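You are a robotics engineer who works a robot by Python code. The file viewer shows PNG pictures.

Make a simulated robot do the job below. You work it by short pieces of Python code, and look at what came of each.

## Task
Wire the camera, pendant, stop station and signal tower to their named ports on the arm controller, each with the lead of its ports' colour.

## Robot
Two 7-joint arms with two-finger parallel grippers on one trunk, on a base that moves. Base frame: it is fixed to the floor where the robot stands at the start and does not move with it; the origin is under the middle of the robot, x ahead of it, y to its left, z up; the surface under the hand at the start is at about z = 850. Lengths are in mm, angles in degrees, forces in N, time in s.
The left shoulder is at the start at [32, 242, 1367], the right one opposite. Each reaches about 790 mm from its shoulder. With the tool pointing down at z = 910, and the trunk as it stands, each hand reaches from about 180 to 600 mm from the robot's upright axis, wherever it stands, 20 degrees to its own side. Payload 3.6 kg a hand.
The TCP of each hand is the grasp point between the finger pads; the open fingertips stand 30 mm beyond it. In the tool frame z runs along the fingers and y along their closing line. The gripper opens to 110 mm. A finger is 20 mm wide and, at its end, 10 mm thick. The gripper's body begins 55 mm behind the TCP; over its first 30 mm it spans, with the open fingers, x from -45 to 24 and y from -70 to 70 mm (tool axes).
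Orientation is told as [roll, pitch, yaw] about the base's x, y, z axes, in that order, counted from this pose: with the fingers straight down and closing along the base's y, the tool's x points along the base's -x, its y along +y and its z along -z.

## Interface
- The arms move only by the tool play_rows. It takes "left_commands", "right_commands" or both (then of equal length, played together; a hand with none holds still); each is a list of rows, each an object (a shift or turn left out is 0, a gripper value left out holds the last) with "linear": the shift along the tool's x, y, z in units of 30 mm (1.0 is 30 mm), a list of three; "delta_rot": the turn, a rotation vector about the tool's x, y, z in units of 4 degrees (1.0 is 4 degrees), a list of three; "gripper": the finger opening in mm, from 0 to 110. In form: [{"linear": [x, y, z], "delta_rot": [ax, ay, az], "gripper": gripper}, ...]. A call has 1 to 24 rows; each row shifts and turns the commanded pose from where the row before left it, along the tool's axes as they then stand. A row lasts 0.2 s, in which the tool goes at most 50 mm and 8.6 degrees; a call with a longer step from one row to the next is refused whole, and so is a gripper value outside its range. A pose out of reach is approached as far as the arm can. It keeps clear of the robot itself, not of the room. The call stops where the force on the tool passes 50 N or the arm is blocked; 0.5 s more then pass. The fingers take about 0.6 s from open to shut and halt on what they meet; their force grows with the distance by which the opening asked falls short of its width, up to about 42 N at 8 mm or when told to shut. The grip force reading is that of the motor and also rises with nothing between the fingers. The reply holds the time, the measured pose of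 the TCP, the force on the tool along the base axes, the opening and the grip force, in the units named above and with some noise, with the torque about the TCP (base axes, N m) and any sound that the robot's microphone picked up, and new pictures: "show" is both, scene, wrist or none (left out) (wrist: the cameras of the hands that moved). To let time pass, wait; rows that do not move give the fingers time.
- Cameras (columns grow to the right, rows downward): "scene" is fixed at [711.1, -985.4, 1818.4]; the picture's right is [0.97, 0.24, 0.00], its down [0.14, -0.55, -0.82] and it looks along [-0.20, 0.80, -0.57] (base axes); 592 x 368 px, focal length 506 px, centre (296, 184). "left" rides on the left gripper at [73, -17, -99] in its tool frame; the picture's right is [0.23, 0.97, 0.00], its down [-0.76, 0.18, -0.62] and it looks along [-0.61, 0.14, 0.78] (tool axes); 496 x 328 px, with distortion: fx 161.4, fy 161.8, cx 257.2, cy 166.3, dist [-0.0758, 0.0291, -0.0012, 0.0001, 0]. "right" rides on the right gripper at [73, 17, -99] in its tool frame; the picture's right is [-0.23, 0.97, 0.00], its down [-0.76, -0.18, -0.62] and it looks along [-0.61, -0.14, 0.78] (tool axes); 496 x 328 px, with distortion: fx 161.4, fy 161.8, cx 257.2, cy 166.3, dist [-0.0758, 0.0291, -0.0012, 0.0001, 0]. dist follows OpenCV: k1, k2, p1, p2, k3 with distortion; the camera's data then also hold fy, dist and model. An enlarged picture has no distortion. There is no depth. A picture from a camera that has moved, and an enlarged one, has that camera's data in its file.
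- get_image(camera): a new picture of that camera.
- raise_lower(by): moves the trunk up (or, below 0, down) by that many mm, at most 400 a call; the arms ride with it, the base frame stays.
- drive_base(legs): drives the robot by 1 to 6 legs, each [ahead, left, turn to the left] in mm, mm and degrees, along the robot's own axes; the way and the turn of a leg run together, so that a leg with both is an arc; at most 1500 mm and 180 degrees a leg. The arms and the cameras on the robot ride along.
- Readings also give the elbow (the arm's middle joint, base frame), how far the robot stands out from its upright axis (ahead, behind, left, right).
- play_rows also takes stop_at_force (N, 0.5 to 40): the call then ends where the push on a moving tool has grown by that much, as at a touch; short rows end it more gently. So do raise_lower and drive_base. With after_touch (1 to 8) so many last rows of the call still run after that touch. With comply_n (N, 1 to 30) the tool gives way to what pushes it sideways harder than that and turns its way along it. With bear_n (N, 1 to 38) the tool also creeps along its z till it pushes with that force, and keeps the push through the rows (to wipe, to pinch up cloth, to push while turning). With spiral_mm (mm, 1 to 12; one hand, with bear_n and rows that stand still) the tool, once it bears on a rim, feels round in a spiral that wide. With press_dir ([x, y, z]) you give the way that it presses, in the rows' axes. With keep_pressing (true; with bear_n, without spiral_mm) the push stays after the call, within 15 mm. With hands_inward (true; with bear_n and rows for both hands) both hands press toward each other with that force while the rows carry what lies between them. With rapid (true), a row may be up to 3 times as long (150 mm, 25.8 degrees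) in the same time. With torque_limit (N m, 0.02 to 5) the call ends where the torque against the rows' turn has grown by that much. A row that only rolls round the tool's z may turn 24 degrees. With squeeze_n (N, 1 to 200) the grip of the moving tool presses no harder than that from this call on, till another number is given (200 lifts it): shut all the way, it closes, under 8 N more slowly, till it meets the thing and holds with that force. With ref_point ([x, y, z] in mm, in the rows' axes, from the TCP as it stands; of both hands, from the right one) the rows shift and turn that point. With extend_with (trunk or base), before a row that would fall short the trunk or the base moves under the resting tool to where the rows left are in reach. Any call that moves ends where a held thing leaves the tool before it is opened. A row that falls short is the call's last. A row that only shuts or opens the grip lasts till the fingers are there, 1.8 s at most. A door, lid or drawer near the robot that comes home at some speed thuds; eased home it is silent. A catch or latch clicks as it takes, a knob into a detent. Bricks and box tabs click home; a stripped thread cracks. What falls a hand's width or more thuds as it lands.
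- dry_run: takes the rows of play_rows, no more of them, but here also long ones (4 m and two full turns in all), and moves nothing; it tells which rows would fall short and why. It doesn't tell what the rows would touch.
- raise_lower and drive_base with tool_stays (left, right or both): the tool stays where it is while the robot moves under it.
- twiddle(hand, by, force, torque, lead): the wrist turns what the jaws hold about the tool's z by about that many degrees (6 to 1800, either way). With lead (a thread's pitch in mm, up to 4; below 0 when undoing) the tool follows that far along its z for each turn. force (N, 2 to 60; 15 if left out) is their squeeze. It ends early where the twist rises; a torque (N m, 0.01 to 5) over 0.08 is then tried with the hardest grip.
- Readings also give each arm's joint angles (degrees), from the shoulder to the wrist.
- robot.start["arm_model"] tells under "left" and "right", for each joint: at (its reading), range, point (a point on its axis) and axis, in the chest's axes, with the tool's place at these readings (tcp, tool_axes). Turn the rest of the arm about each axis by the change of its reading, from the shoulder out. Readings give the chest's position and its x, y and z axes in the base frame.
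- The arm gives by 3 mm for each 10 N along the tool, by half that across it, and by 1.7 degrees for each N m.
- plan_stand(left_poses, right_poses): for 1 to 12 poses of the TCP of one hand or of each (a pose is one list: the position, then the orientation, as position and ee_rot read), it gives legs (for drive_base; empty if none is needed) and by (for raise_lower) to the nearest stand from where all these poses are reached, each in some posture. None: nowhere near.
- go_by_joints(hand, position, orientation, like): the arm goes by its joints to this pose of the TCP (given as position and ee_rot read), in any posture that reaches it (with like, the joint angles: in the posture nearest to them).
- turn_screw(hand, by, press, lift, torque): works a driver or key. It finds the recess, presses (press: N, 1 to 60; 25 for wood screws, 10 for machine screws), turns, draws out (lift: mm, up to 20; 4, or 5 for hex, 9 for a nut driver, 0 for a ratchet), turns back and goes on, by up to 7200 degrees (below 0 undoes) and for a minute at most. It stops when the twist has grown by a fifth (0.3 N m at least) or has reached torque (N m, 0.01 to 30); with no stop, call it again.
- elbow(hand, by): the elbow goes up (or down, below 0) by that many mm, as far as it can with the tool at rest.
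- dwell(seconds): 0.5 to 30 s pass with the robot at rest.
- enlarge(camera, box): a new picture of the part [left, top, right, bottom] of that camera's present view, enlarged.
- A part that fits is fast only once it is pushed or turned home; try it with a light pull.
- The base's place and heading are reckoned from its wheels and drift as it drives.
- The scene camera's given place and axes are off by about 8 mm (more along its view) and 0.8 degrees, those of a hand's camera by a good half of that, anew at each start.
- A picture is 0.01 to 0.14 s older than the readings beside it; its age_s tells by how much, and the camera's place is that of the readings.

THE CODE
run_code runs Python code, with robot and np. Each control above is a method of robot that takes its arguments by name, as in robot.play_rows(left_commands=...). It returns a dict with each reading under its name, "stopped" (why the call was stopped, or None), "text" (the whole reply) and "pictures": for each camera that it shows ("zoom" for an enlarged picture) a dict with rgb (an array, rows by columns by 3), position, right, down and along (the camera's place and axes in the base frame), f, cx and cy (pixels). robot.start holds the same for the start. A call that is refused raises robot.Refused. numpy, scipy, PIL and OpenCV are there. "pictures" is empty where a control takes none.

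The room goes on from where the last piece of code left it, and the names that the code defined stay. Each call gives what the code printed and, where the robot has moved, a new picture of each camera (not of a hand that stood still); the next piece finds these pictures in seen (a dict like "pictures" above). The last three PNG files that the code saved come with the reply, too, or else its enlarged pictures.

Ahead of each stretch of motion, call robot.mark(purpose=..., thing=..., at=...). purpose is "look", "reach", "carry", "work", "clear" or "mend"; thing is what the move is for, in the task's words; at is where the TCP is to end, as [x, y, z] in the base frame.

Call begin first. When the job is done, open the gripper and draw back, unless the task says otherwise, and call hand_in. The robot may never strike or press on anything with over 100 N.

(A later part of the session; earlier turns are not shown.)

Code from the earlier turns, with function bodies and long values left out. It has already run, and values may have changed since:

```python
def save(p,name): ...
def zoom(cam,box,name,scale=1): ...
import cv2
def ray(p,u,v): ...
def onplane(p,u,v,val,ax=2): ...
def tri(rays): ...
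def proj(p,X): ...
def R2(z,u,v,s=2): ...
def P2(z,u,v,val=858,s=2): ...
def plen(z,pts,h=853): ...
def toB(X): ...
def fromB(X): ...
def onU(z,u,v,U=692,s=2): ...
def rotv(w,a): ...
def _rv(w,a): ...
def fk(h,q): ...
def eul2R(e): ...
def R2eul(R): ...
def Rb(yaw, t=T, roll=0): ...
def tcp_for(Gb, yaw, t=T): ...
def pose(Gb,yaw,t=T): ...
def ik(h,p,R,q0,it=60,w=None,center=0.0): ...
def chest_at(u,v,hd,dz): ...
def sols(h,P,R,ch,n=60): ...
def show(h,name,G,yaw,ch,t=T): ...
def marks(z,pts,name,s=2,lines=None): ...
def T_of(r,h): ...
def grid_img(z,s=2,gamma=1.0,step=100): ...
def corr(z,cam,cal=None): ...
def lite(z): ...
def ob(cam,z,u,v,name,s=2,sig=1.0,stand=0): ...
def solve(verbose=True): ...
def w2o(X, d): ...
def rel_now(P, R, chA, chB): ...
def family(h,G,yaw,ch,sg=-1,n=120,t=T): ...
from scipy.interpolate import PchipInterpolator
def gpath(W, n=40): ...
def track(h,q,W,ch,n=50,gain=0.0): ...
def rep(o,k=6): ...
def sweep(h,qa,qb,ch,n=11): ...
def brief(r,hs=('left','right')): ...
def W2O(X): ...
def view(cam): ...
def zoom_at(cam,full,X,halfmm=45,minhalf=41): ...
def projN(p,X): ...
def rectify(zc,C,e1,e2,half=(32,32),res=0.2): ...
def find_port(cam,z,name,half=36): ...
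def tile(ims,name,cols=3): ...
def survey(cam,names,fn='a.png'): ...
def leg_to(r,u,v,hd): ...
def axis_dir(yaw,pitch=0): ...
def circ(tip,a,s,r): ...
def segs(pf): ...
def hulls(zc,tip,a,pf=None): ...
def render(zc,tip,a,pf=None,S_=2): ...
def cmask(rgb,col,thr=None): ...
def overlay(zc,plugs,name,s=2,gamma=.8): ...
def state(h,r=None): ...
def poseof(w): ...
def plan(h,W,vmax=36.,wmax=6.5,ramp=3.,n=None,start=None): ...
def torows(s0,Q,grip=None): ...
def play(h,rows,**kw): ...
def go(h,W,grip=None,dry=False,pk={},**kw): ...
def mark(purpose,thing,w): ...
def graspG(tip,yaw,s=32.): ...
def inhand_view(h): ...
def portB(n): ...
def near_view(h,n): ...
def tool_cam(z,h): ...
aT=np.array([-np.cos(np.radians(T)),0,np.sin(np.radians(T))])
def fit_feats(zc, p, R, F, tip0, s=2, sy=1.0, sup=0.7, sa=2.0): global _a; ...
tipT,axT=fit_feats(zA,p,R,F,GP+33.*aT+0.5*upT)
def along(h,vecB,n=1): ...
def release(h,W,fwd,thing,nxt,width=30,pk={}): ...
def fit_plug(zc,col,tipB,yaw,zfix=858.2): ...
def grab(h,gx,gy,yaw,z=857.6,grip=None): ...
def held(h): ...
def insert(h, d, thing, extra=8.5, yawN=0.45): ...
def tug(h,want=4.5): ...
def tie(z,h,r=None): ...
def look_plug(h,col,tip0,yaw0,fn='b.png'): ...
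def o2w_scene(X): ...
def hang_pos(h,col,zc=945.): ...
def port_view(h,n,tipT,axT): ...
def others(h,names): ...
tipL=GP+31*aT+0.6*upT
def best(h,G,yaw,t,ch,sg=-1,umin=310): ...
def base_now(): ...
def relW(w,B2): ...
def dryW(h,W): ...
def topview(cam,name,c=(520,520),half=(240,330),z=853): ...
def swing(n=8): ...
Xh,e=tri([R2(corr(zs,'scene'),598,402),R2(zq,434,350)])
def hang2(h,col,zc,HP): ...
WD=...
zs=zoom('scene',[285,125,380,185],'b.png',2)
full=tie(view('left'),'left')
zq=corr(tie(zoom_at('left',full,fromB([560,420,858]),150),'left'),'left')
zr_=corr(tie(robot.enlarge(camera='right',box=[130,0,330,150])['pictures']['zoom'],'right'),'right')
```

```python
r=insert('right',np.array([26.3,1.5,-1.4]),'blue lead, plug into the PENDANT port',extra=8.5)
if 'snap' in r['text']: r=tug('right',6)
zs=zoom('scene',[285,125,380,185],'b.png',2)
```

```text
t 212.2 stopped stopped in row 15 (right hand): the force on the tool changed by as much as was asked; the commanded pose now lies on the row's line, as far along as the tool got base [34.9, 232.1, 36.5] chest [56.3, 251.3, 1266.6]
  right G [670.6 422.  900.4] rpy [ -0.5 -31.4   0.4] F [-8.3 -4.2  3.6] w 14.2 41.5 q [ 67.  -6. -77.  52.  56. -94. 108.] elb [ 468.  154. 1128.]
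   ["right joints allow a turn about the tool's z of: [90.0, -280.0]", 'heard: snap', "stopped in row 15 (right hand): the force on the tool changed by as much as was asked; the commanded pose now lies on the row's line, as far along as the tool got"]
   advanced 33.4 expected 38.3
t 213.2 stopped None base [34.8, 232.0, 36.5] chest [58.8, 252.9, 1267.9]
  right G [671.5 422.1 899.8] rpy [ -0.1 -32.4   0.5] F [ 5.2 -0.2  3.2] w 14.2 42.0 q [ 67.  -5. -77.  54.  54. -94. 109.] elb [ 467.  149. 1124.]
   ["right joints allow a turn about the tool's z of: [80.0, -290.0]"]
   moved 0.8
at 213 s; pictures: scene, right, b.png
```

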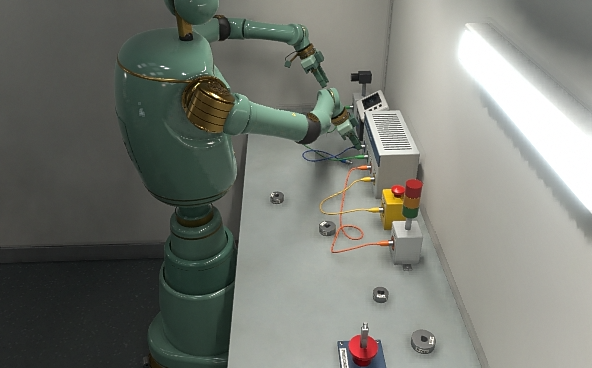

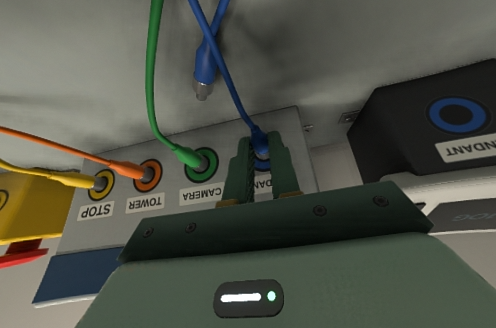

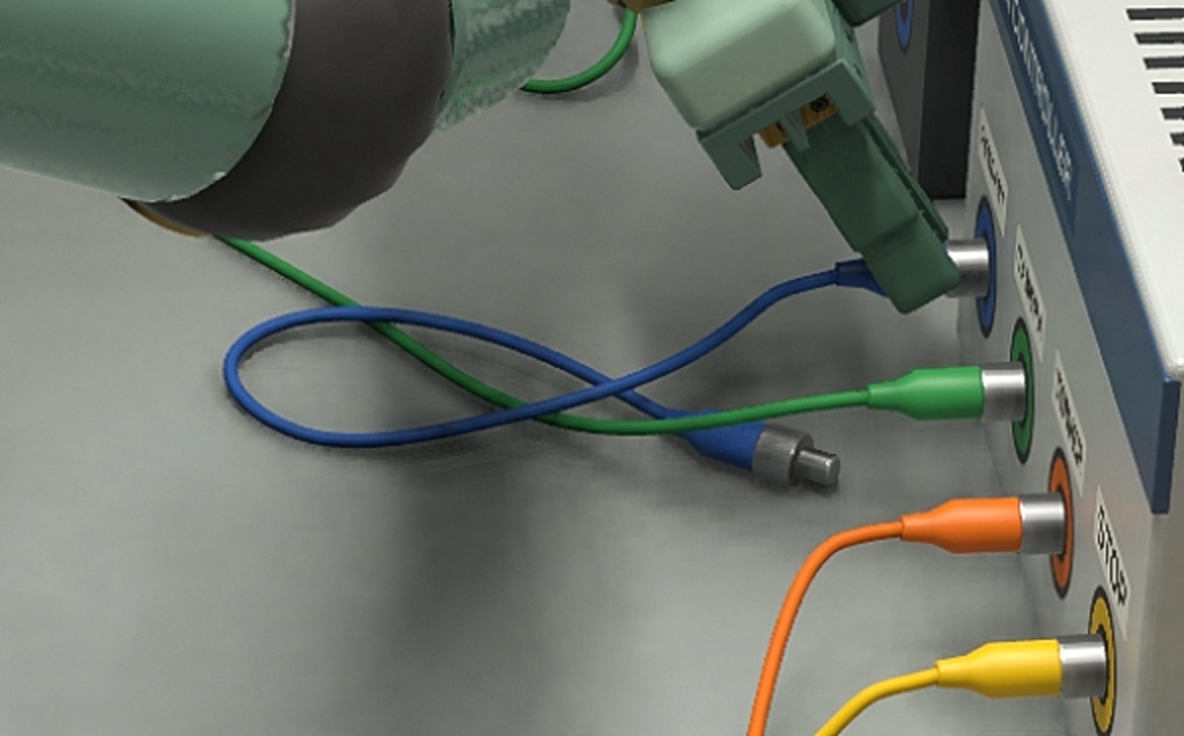

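```python
r=release('right',[(605,330,1010,15),(570,150,1040,55)],2,'blue lead, plug in the PENDANT port',None)
zs=corr(zoom('scene',[285,125,380,185],'b.png',2),'scene')
full=tie(view('left'),'left');zq=corr(tie(zoom_at('left',full,fromB([560,420,865]),130),'left'),'left');grid_img(zq,2,.7).save('a.png')
full=tie(view('right'),'right');zr_=corr(tie(zoom_at('right',full,fromB([570,420,865]),130),'right'),'right');grid_img(zr_,2,.7).save('c.png')
```

```text
t 214.0 stopped None base [34.7, 231.9, 36.5] chest [58.3, 252.7, 1267.8]
  right G [671.3 421.8 900. ] rpy [ -0.1 -32.2   0.6] F [-0.2 -0.2 -1.5] w 30.2 0.0 q [ 67.  -5. -77.  53.  55. -94. 109.] elb [ 467.  149. 1130.]
   ["right joints allow a turn about the tool's z of: [90.0, -290.0]"]
rows 15
t 217.4 stopped None base [34.7, 232.0, 36.5] chest [58.3, 252.4, 1268.4]
  right G [ 569.5  149.9 1040.1] rpy [  0.  -32.   55.1] F [-0.6 -0.1 -0.1] w 30.2 0.1 q [ 49.  66. -47. 135.  89. -87.  52.] elb [ 430. -218. 1173.]
   ["right joints allow a turn about the tool's z of: [120.0, -220.0]"]
at 217 s; pictures: scene, right, b.png, a.png, c.png
```

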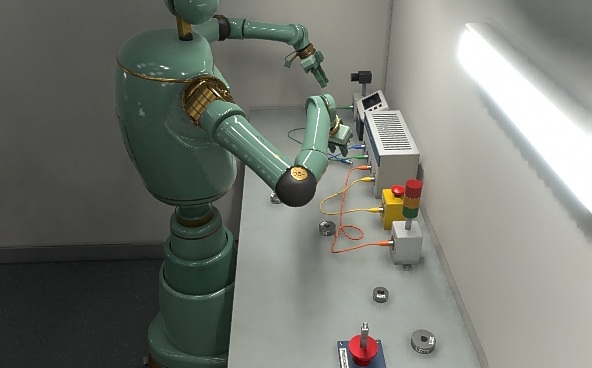

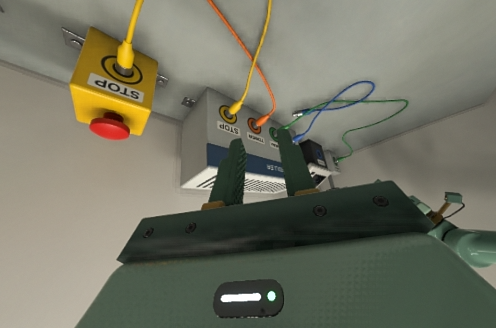

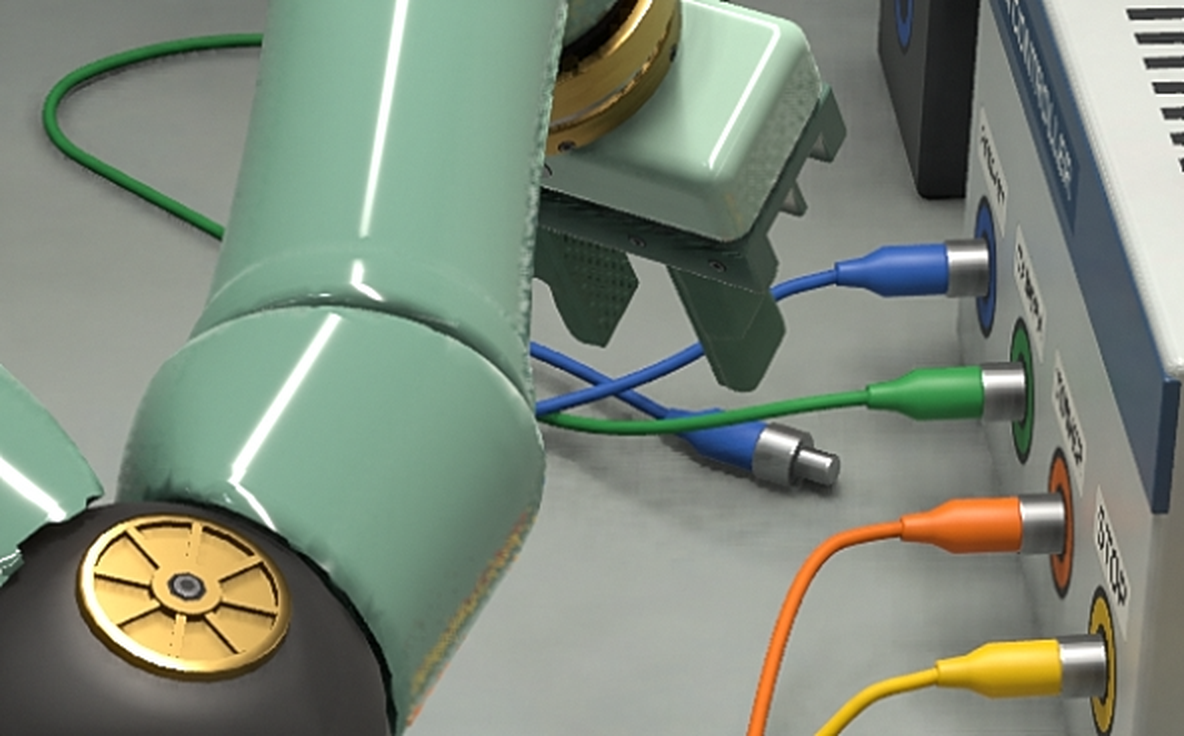

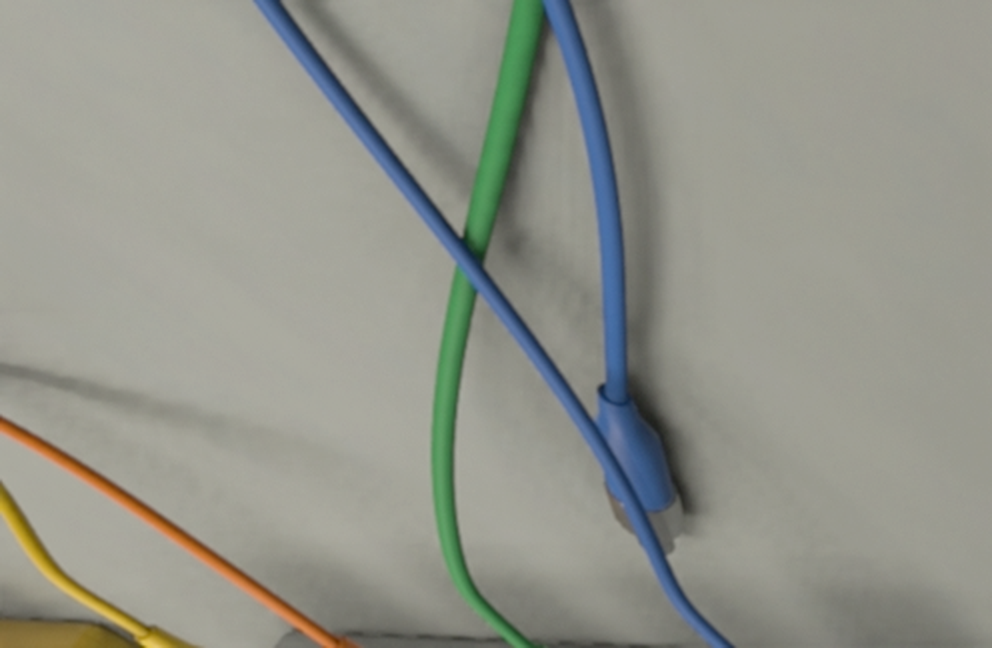

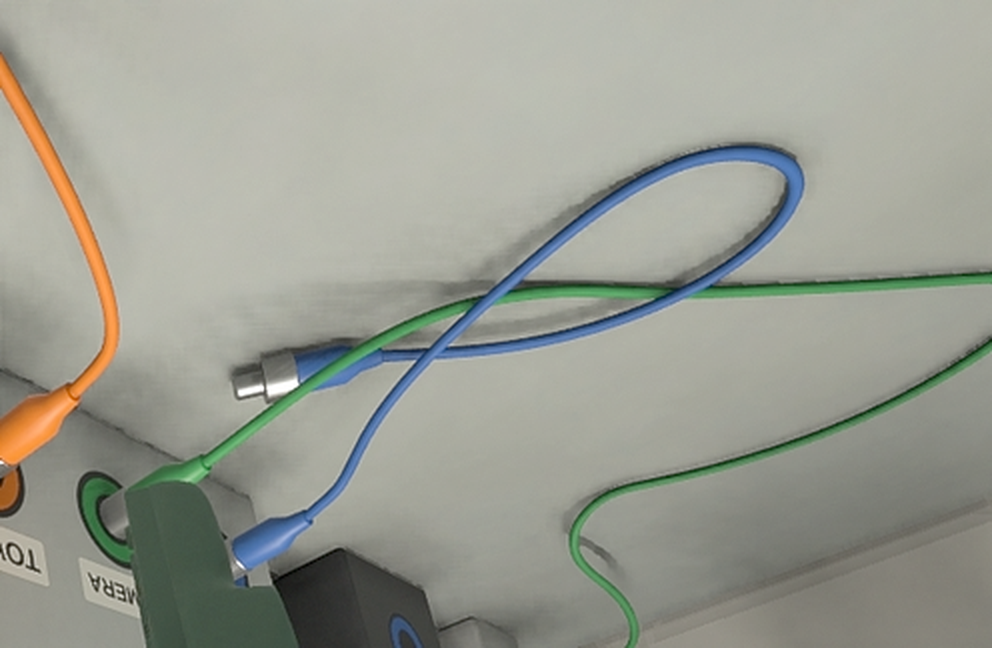

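```python
def curve3(ptsL,ptsR):
    cR=PchipInterpolator(np.arange(len(ptsR)),np.array(ptsR,float))(np.linspace(0,len(ptsR)-1,250));RR=[R2(zr_,*q) for q in cR];out=[]
    for q in ptsL:
        a=R2(zq,*q);best=None
        for b in RR:
            X,e=tri([a,b]);XB=toB(X)
            if 846<XB[2]<910:
                dd=abs((a[0]-b[0])@np.cross(a[1],b[1]))/np.linalg.norm(np.cross(a[1],b[1]))
                if best is None or dd<best[0]: best=(dd,XB)
        if best: out.append(np.r_[best[1],best[0]])
    return np.array(out)
free3=curve3([(555,0),(585,90),(605,190),(614,290),(616,395)],[(790,205),(750,250),(690,292),(620,320),(540,342),(460,352),(380,357)])
held3=curve3([(265,0),(345,105),(465,260),(540,360),(605,460),(650,540),(680,605)],[(740,153),(660,172),(580,222),(490,298),(435,352),(385,410),(355,460),(335,497),(308,516)])
green3=curve3([(528,0),(505,130),(470,260),(447,380),(442,480),(460,580)],[(800,287),(690,292),(580,291),(490,300),(420,322),(350,358),(280,408),(205,465)])
print('free\n',free3,'\nfirst\n',held3,'\ngreen\n',green3)
print('tip',tri([R2(zr_,238,386),R2(zs,828,468)]),toB(P2(zr_,238,386,858)),toB(P2(zr_,382,357,859)))
for q in [(740,153),(790,170),(790,205),(750,250)]: print(toB(P2(zr_,*q,855)))
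```

```text
free
 [[530.8 470.5 858.5   0.2]
 [543.6 463.9 858.9   0.2]
 [559.3 452.7 859.8   0. ]
 [578.6 435.1 859.4   0.1]
 [603.5 409.5 857.9   1. ]] 
first
 [[530.8 405.2 856.4   0.2]
 [545.1 405.6 859.    0.4]
 [570.1 407.8 864.5   0.2]
 [588.3 410.  869.7   0.2]
 [607.4 412.1 877.6   0.2]
 [622.7 414.9 887.2   0.2]
 [635.  417.  896.9   0.2]] 
green
 [[533.4 458.7 851.9   0.3]
 [552.3 432.5 853.    0.3]
 [572.1 404.3 860.4   0.2]
 [592.  380.7 872.    0.3]
 [609.7 364.3 884.1   0. ]
 [630.7 351.5 896.2   0.2]]
tip (array([509.4, 549.6, 855.1]), [0.9, 0.9]) [645.4 376.5 858. ] [601.9 408.2 859. ]
[484.9 420.1 855. ]
[475.7 442.8 855. ]
[479.2 461.4 855. ]
[493.7 474.6 855. ]
at 217 s; pictures: none, as the robot has not moved
```

```python
sp=(572.5,441)
WP=[(572,520,975,-32),(sp[0],sp[1],915,-42),(sp[0],sp[1],888,-42)]
print(dryW('left',WP+[(sp[0],sp[1],860,-42),(560,540,866,-30),(590,480,858,-70),(600,596,910,0),(680,596,900,0)]))
mark('mend','blue lead, loose end lying under its plugged strand',(sp[0],sp[1],860,-42))
r=go('left',WP,grip=15)
p,R=T_of(r,'left')
full=tie(view('left'),'left');zq=corr(tie(zoom_at('left',full,fromB([sp[0],sp[1],868]),50),'left'),'left')
Rg=R;pg=p+fromB([0,0,860-state('left')[2]])
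marks(zq,[fromB(q[:3]) for q in np.vstack([free3,held3,green3])],'a.png',lines=[[pg+Rg@np.array(c) for c in [(10,y0,30),(-10,y0,30),(-10,y1,30),(10,y1,30),(10,y0,30)]] for y0,y1 in ((7.5,17.5),(-7.5,-17.5))])
```

```text
every row is in reach
rows 12
t 220.2 stopped None base [34.7, 232.0, 36.5] chest [58.6, 252.5, 1267.4]
  left G [570.1 441.2 886.6] rpy [ -0.1 -32.  -42.1] F [ 0.4 -0.5  0. ] w 15.2 0.1 q [ 71.  32. -91.  89.  84. -52.  12.] elb [ 260.  677. 1147.]
   ["left joints allow a turn about the tool's z of: [180.0, -160.0]"]
at 220 s; pictures: scene, left, a.png
```

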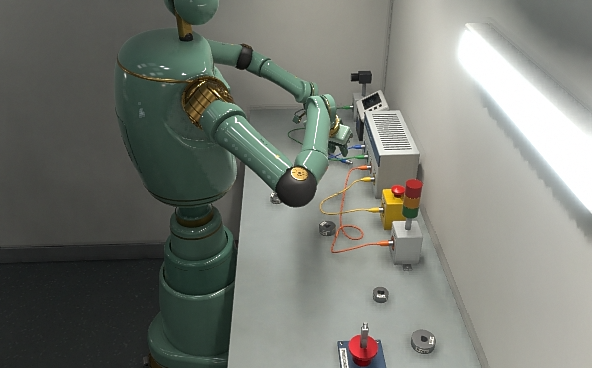

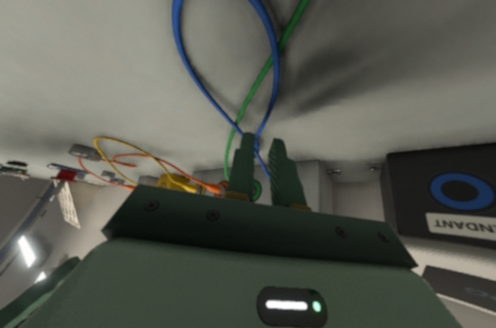

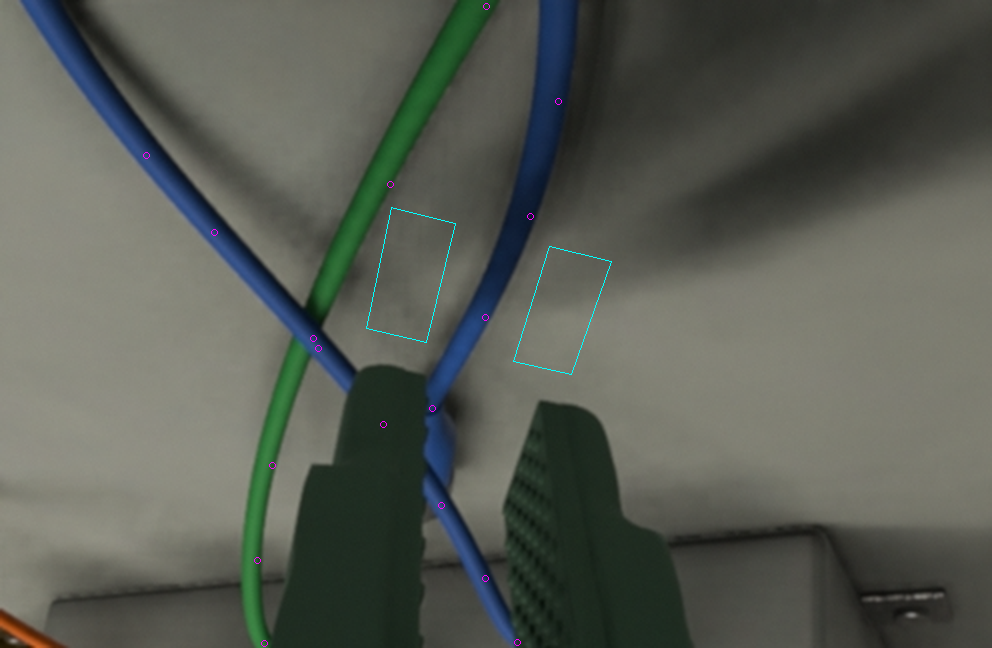

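```python
s=state('left');s0,Q=plan('left',[(s[0]+.3,s[1]+.3,859.5,-42)],vmax=12,ramp=1.5)
r=play('left',torows(s0,Q)+[{},{'gripper':1.5}])
if 1.5<r['left_grip_width']<6:
    mark('mend','blue lead, loose end drawn into the open',(558,560,863,-40))
    r=go('left',[(558,468,863,-42),(556,515,863,-42),(558,560,863,-40)],pk=dict(vmax=16,ramp=2))
full=tie(view('right'),'right');zr_=corr(tie(zoom_at('right',full,fromB([570,480,865]),130),'right'),'right');grid_img(zr_,2,.7).save('c.png')
full=tie(view('left'),'left');zq=corr(tie(zoom_at('left',full,fromB([580,520,860]),70),'left'),'left');grid_img(zq,2,.7).save('a.png')
```

```text
t 221.8 stopped None base [34.7, 232.0, 36.5] chest [58.6, 252.5, 1267.4]
  left G [571.4 441.6 859.7] rpy [ -0.2 -32.  -42.1] F [-1.   0.7 -0.4] w 2.9 41.9 q [ 68.  30. -91.  85.  83. -49.   8.] elb [ 261.  666. 1133.]
   ["left joints allow a turn about the tool's z of: [180.0, -160.0]"]
rows 10
t 224.2 stopped None base [34.7, 232.0, 36.5] chest [58.5, 252.6, 1267.4]
  left G [558.8 559.8 862.5] rpy [  0.2 -32.  -40. ] F [ 0.1  0.7 -1.1] w 3.1 41.7 q [ 67.  42. -87.  82.  97. -49. -12.] elb [ 212.  708. 1149.]
   ["left joints allow a turn about the tool's z of: [160.0, -230.0]"]
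at 224 s; pictures: scene, left, c.png, a.png
```

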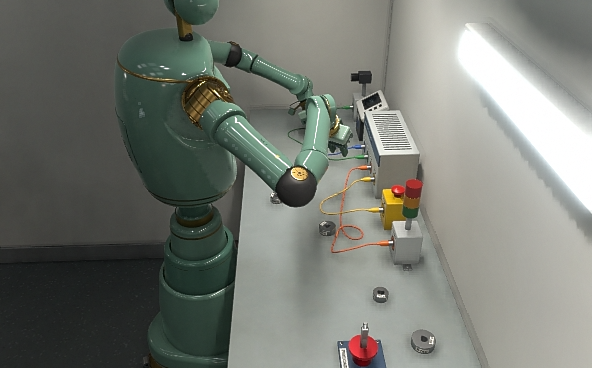

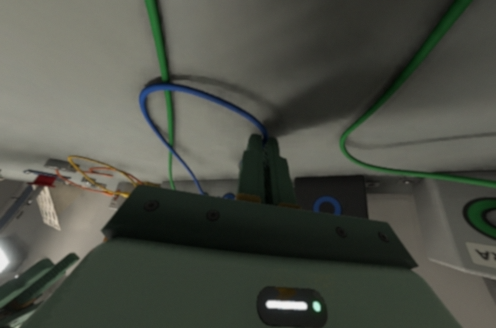

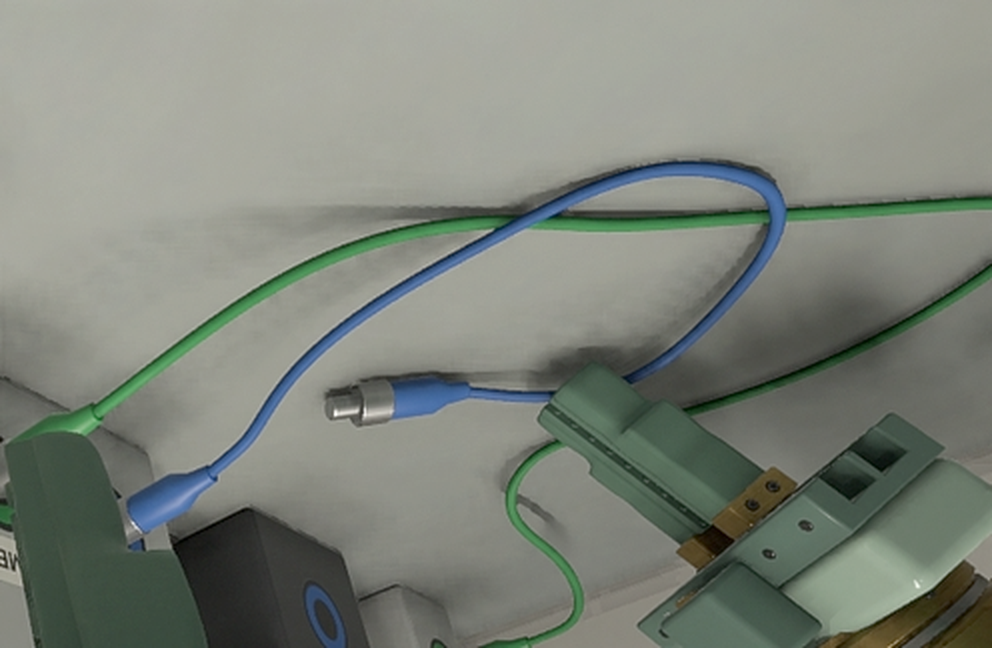

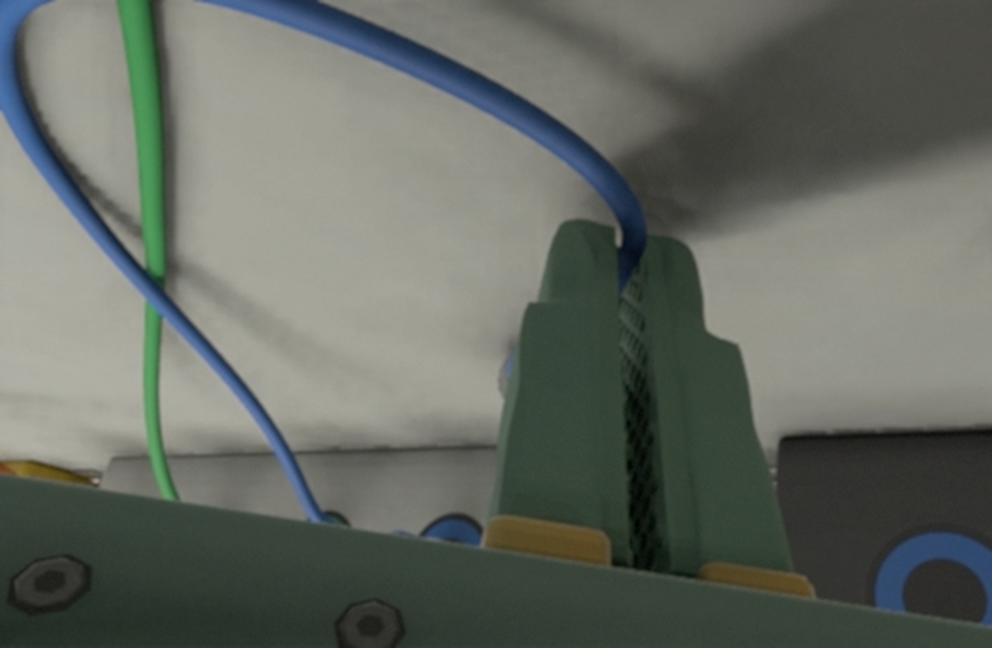

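```python
r=play('left',[{'gripper':30}])
a=toB(P2(zr_,330,408,858.2));b=toB(P2(zr_,470,390,858.2));y0=np.degrees(np.arctan2(*(a-b)[1::-1]));print(a,b,y0)
tipF,yawF=look_plug('right','b',a,y0,'a.png')
full=tie(view('left'),'left');zq=corr(tie(zoom_at('left',full,fromB([590,510,860]),50),'left'),'left');overlay(zq,[(fromB(tipF),axis_dir(yawF))],'b.png',gamma=.6);
```

```text
t 225.2 stopped None base [34.7, 232.0, 36.5] chest [58.6, 252.6, 1267.4]
  left G [557.6 559.2 863.5] rpy [  0.2 -31.9 -39.8] F [1.1 0.4 0.6] w 29.7 0.0 q [ 67.  42. -87.  82.  97. -49. -12.] elb [ 212.  708. 1149.]
   ["left joints allow a turn about the tool's z of: [160.0, -230.0]"]
[629.3 487.2 858.2] [589.5 526.3 858.2] -44.488894514013474
plug [641.1 496.7 858.2] -30.9 0.058
at 225 s; pictures: scene, left, a.png, b.png
```

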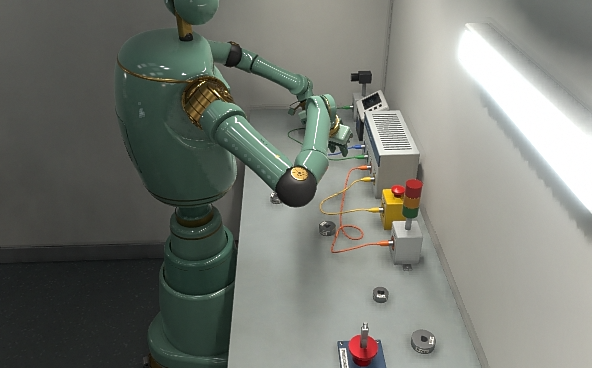

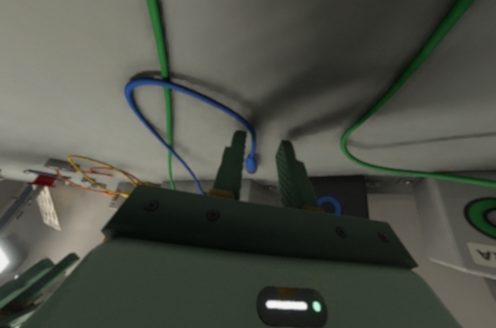

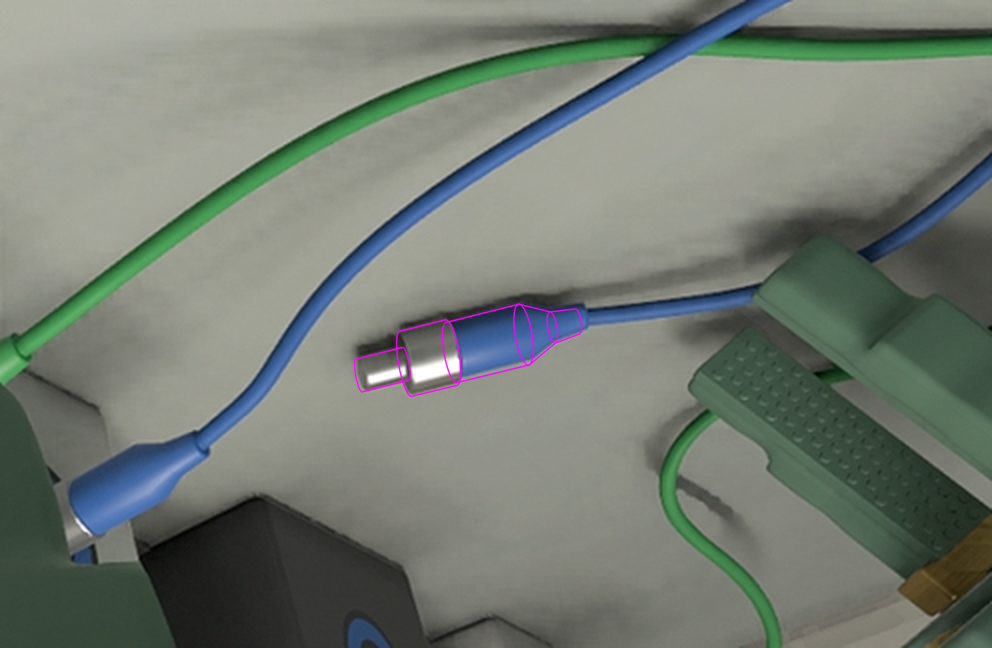

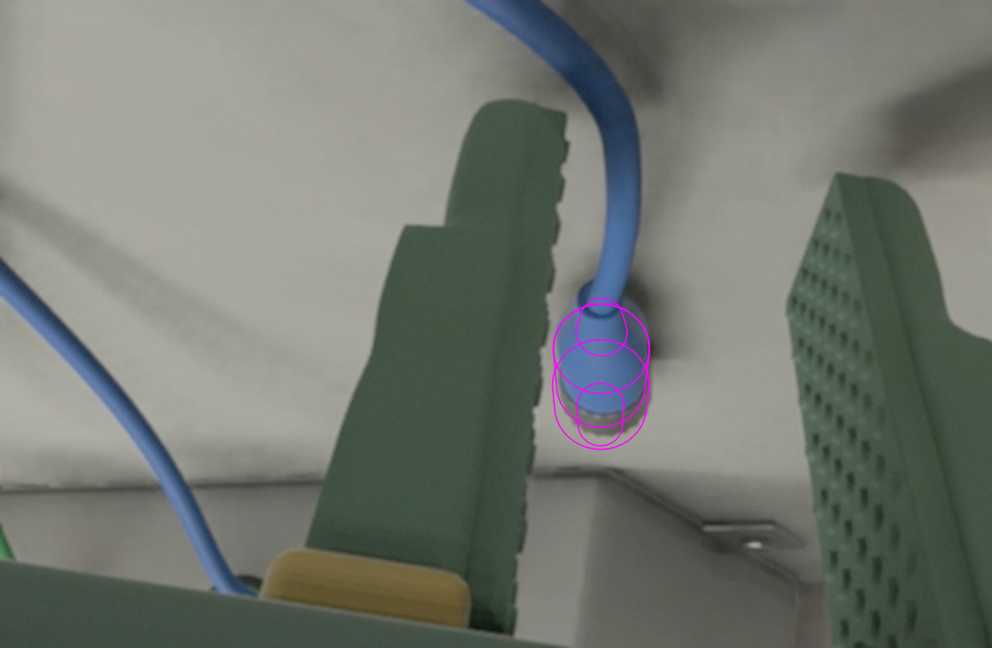

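```python
gf=graspG(tipF,yawF,35)
mark('reach','blue lead, plug for the pendant',(gf[0],gf[1],858,yawF))
r=go('left',[(gf[0]-24,gf[1]+16,863,-34),(gf[0],gf[1],858.5,yawF)],pk=dict(vmax=16,ramp=2))
t3,y3=look_plug('left','b',tipF,yawF,'a.png');s=state('left');print('ahead',(t3-s[:3])@toB(axis_dir(s[3])),'left',(t3-s[:3])@toB(axis_dir(s[3]+90)))
full=tie(view('right'),'right');zr_=corr(tie(zoom_at('right',full,fromB([615,510,860]),50),'right'),'right');grid_img(zr_,2,.7).save('c.png')
```

```text
rows 7
t 227.0 stopped None base [34.7, 232.0, 36.5] chest [57.0, 252.4, 1266.9]
  left G [611.4 515.6 859.3] rpy [  0. -32. -31.] F [ 0.6 -0.9  0.5] w 29.7 0.1 q [ 69.  30. -89.  74.  87. -47.   6.] elb [ 260.  672. 1140.]
   ["left joints allow a turn about the tool's z of: [170.0, -160.0]"]
plug [640.  499.9 858.2] -27.9 0.102
ahead 32.678999608408105 left 1.2206758176694568
at 227 s; pictures: scene, left, a.png, c.png
```

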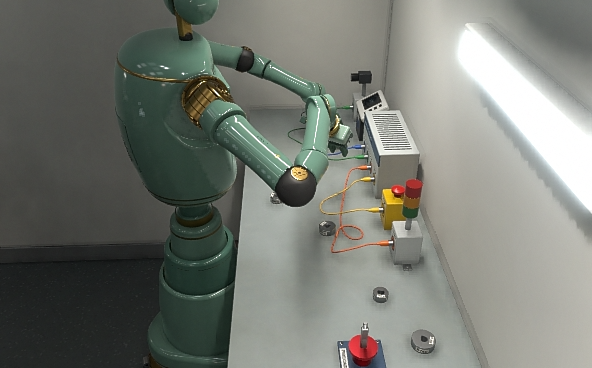

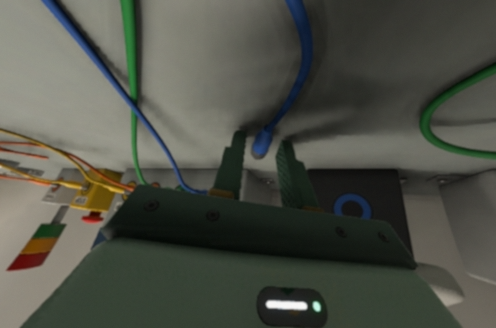

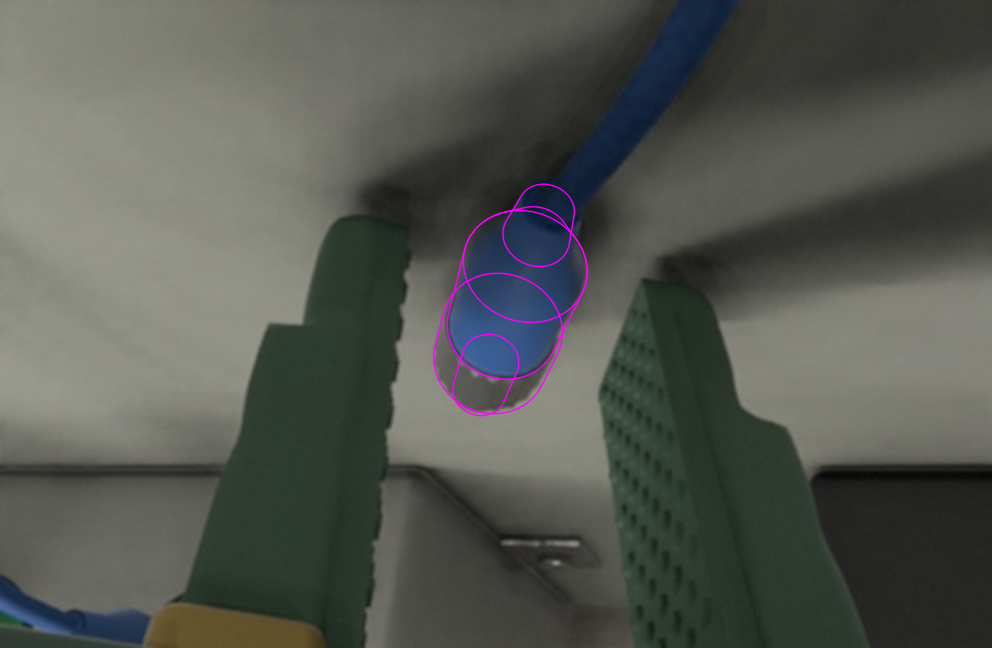

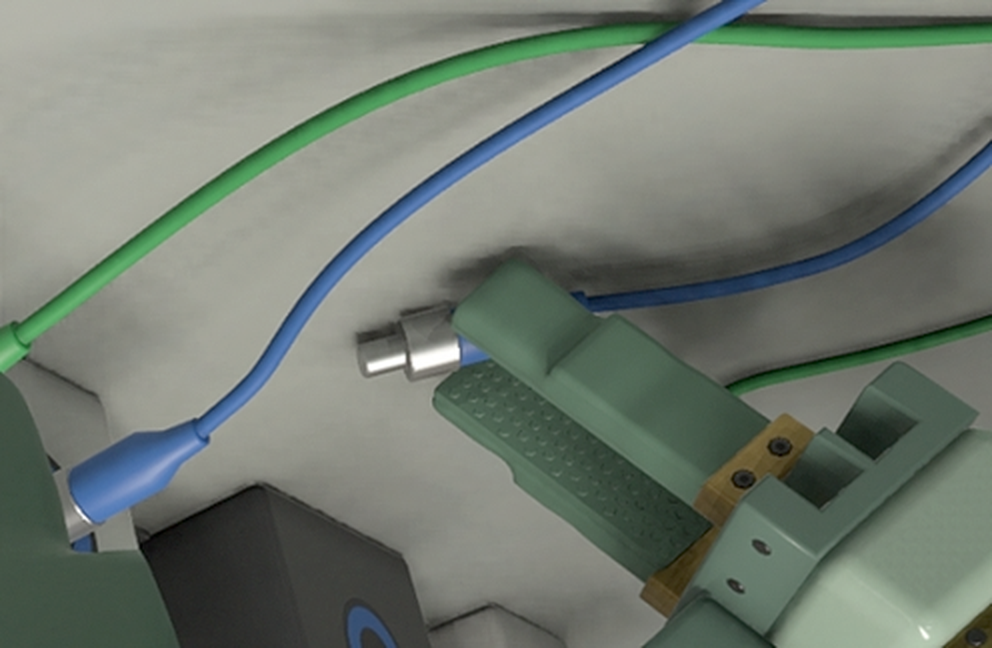

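```python
r=play('left',along('left',[0.5,-0.3,-1.3])+[{'gripper':0}])
pp=np.array([692,596,899.7])
if held('left'):
    mark('carry','blue lead, plug for the pendant',(pp[0]-20,pp[1],900,0.5))
    r=go('left',[(606,525,885,-26),(605,570,905,-8),(pp[0]-58,pp[1],900,0.5)],pk=dict(vmax=22,wmax=5,ramp=2))
    others('left',['cP','dC'])
    zA,X=port_view('left','dP',tipL,aT)
```

```text
t 227.6 stopped None base [34.7, 232.0, 36.5] chest [57.0, 252.4, 1266.9]
  left G [610.3 516.2 858.1] rpy [  0. -32. -31.] F [0.4 0.7 0.3] w 14.3 41.7 q [ 69.  30. -89.  74.  87. -47.   5.] elb [ 261.  667. 1140.]
   ["left joints allow a turn about the tool's z of: [170.0, -160.0]"]
rows 9
t 229.8 stopped None base [34.7, 232.0, 36.5] chest [57.7, 252.5, 1266.7]
  left G [634.3 593.9 900. ] rpy [ -0.1 -32.2   0.5] F [-1.3 -1.  -0.4] w 14.3 41.5 q [ 73.  33. -89.  75.  72. -55.  48.] elb [ 257.  683. 1165.]
   ["left joints allow a turn about the tool's z of: [230.0, -130.0]"]
   cP [694.1 421.4 900.4] map [694.1 422.6 899.2] {'off': (np.float64(1.2), np.float64(-1.2)), 'r': array([10.8, 17.8]), 'n': [53, 62], 'rms': 0.03, 'score': 29}
   dC [690.9 743.7 900.8] map [690.9 747.1 899.3] {'off': (np.float64(3.4), np.float64(-1.6)), 'r': array([10.7, 17.7]), 'n': [54, 61], 'rms': 0.04, 'score': 24}
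dP [692.4 595.9 900.6] {'off': (np.float64(1.6), np.float64(-1.4)), 'r': array([10.6, 17.7]), 'n': [25, 26], 'rms': 0.01, 'score': 12} tip [665.3 594.1 900.7]
at 230 s; pictures: scene, left, a.png, c.png, b.png
```

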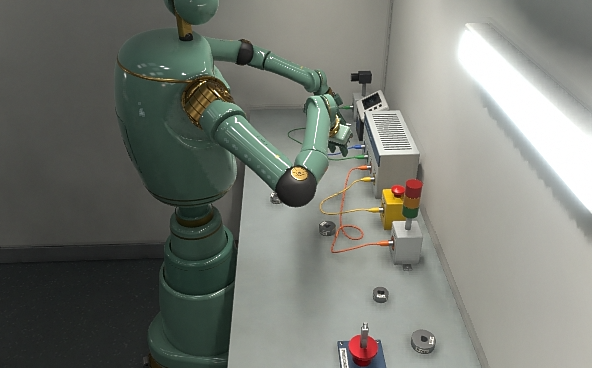

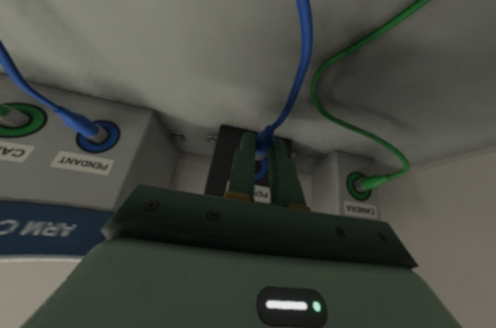

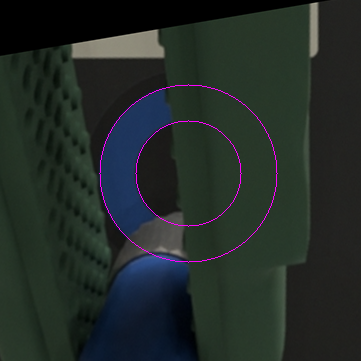

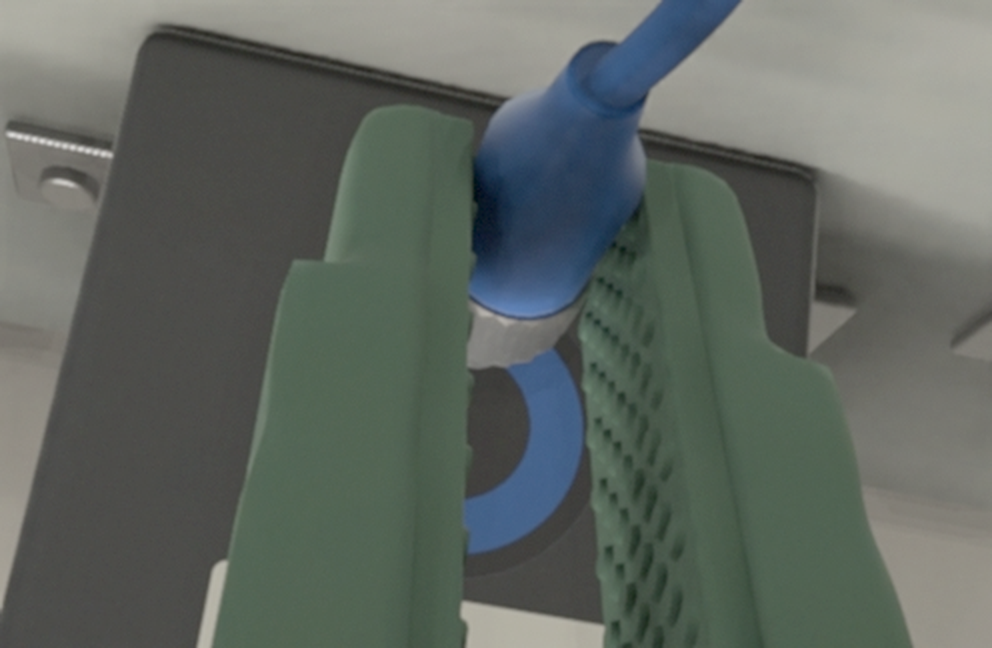

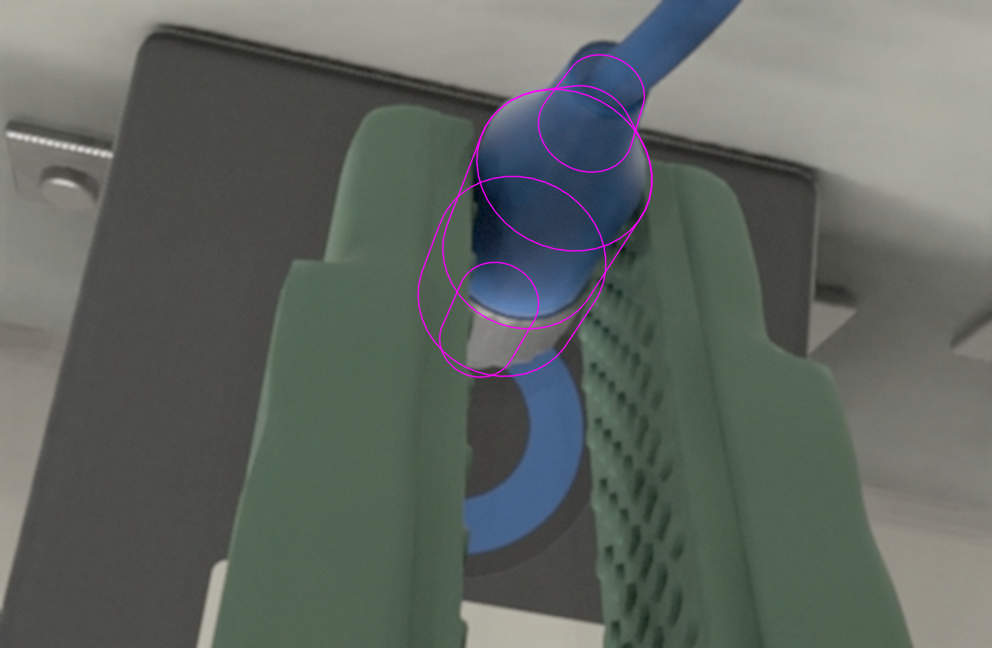

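```python
r=insert('left',np.array([27.3,2.0,0.3]),'blue lead, plug into the pendant',extra=8.5)
if 'snap' in r['text']: r=tug('left',6.5)
zs=zoom('scene',[325,100,385,150],'b.png',2)
full=tie(view('right'),'right');zr_=corr(tie(zoom_at('right',full,fromB([670,596,900]),50),'right'),'right');grid_img(zr_,2,.7).save('c.png')
```

```text
t 233.5 stopped stopped in row 15 (left hand): the force on the tool changed by as much as was asked; the commanded pose now lies on the row's line, as far along as the tool got base [34.9, 232.0, 36.4] chest [56.8, 251.8, 1267.2]
  left G [672.2 597.4 899.9] rpy [ -0.1 -31.4   0.4] F [-8.6  0.4  2.3] w 14.5 41.4 q [ 74.  25. -87.  61.  78. -54.  38.] elb [ 291.  650. 1162.]
   ["left joints allow a turn about the tool's z of: [210.0, -140.0]", 'heard: snap', "stopped in row 15 (left hand): the force on the tool changed by as much as was asked; the commanded pose now lies on the row's line, as far along as the tool got"]
   advanced 37.9 expected 39.3
t 234.6 stopped None base [34.9, 232.0, 36.5] chest [59.4, 253.2, 1266.7]
  left G [672.1 596.2 900. ] rpy [ -0.1 -32.6   0.6] F [6.5 2.6 0.5] w 14.5 42.1 q [ 74.  26. -87.  63.  76. -53.  40.] elb [ 285.  655. 1159.]
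   ["left joints allow a turn about the tool's z of: [210.0, -140.0]"]
   moved -0.2
at 235 s; pictures: scene, left, b.png, c.png
```

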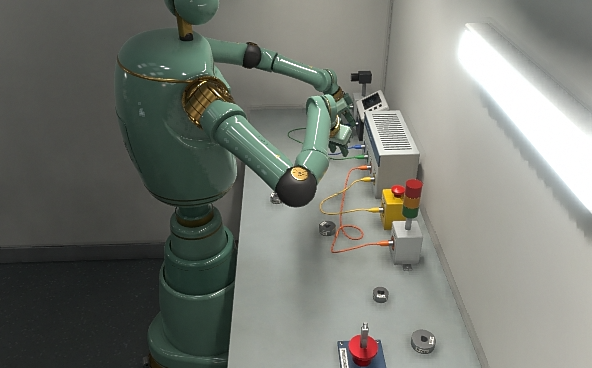

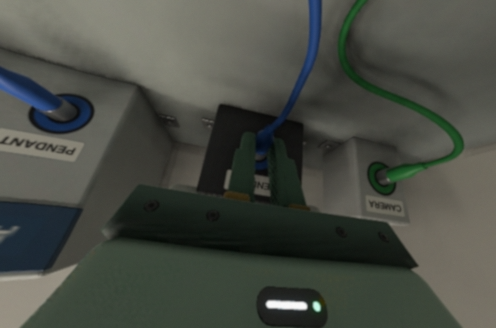

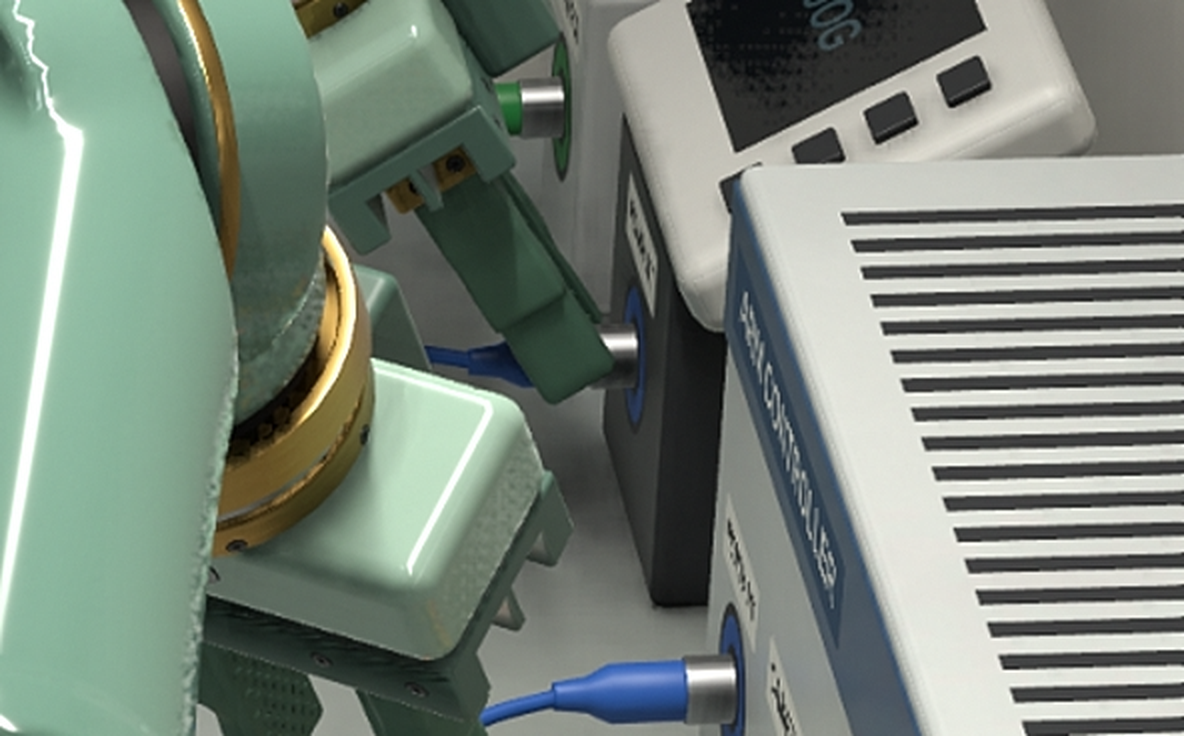

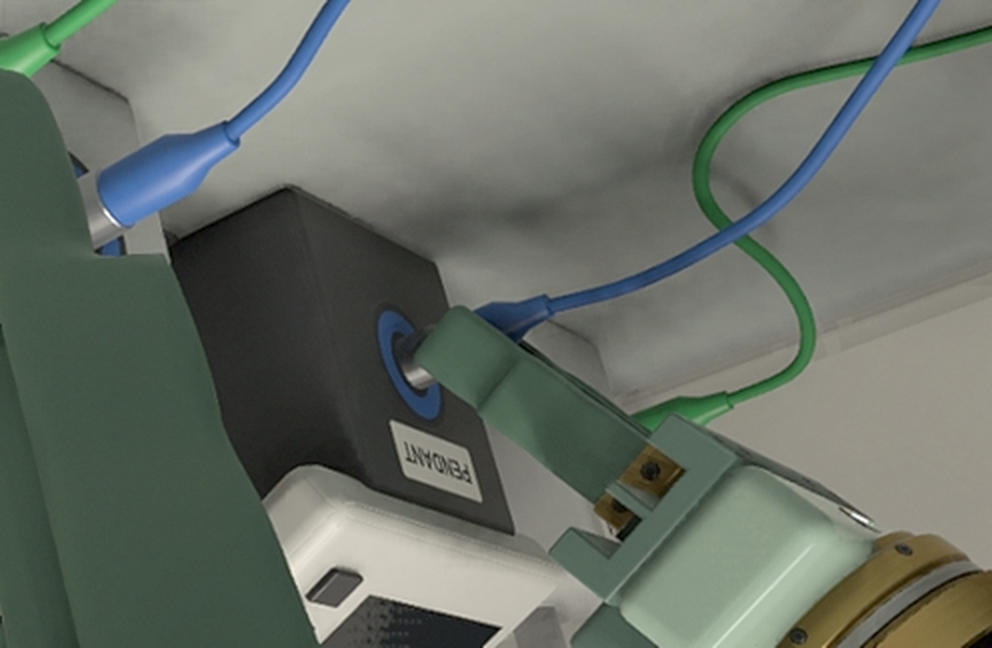

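```python
s=state('left');mark('clear','blue lead, plug in the pendant',(560,570,1070,0))
play('left',along('left',[2.5,0,0])+[{'gripper':30}])
s=state('left');r=go('left',[(s[0]-24,s[1],s[2]+42,0),(560,570,1070,-10)],grip={4:80})
zs=zoom('scene',[320,90,410,195],'a.png',2)
zs=zoom('scene',[300,170,440,275],'b.png',2)
z=robot.enlarge(camera='left',box=[100,0,400,170])['pictures']['zoom'];grid_img(z,2,.8).save('c.png')
```

```text
t 235.3 stopped None base [34.6, 231.9, 36.5] chest [57.2, 252.3, 1266.8]
  left G [671.1 597.9 899.8] rpy [ -0.1 -32.    0.6] F [-0.7 -0.6 -0.1] w 30.4 0.0 q [ 74.  26. -87.  62.  77. -54.  40.] elb [ 286.  655. 1163.]
   ["left joints allow a turn about the tool's z of: [210.0, -140.0]"]
rows 9
t 237.6 stopped None base [34.7, 232.0, 36.5] chest [57.1, 252.2, 1267.3]
  left G [ 559.3  569.  1069. ] rpy [  0.2 -32.3  -9.9] F [0.3 0.3 0. ] w 80.0 0.1 q [ 89.  49. -84. 107.  92. -76.  53.] elb [ 203.  739. 1245.]
   ["left joints allow a turn about the tool's z of: [220.0, -120.0]"]
at 238 s; pictures: scene, left, a.png, b.png, c.png
```

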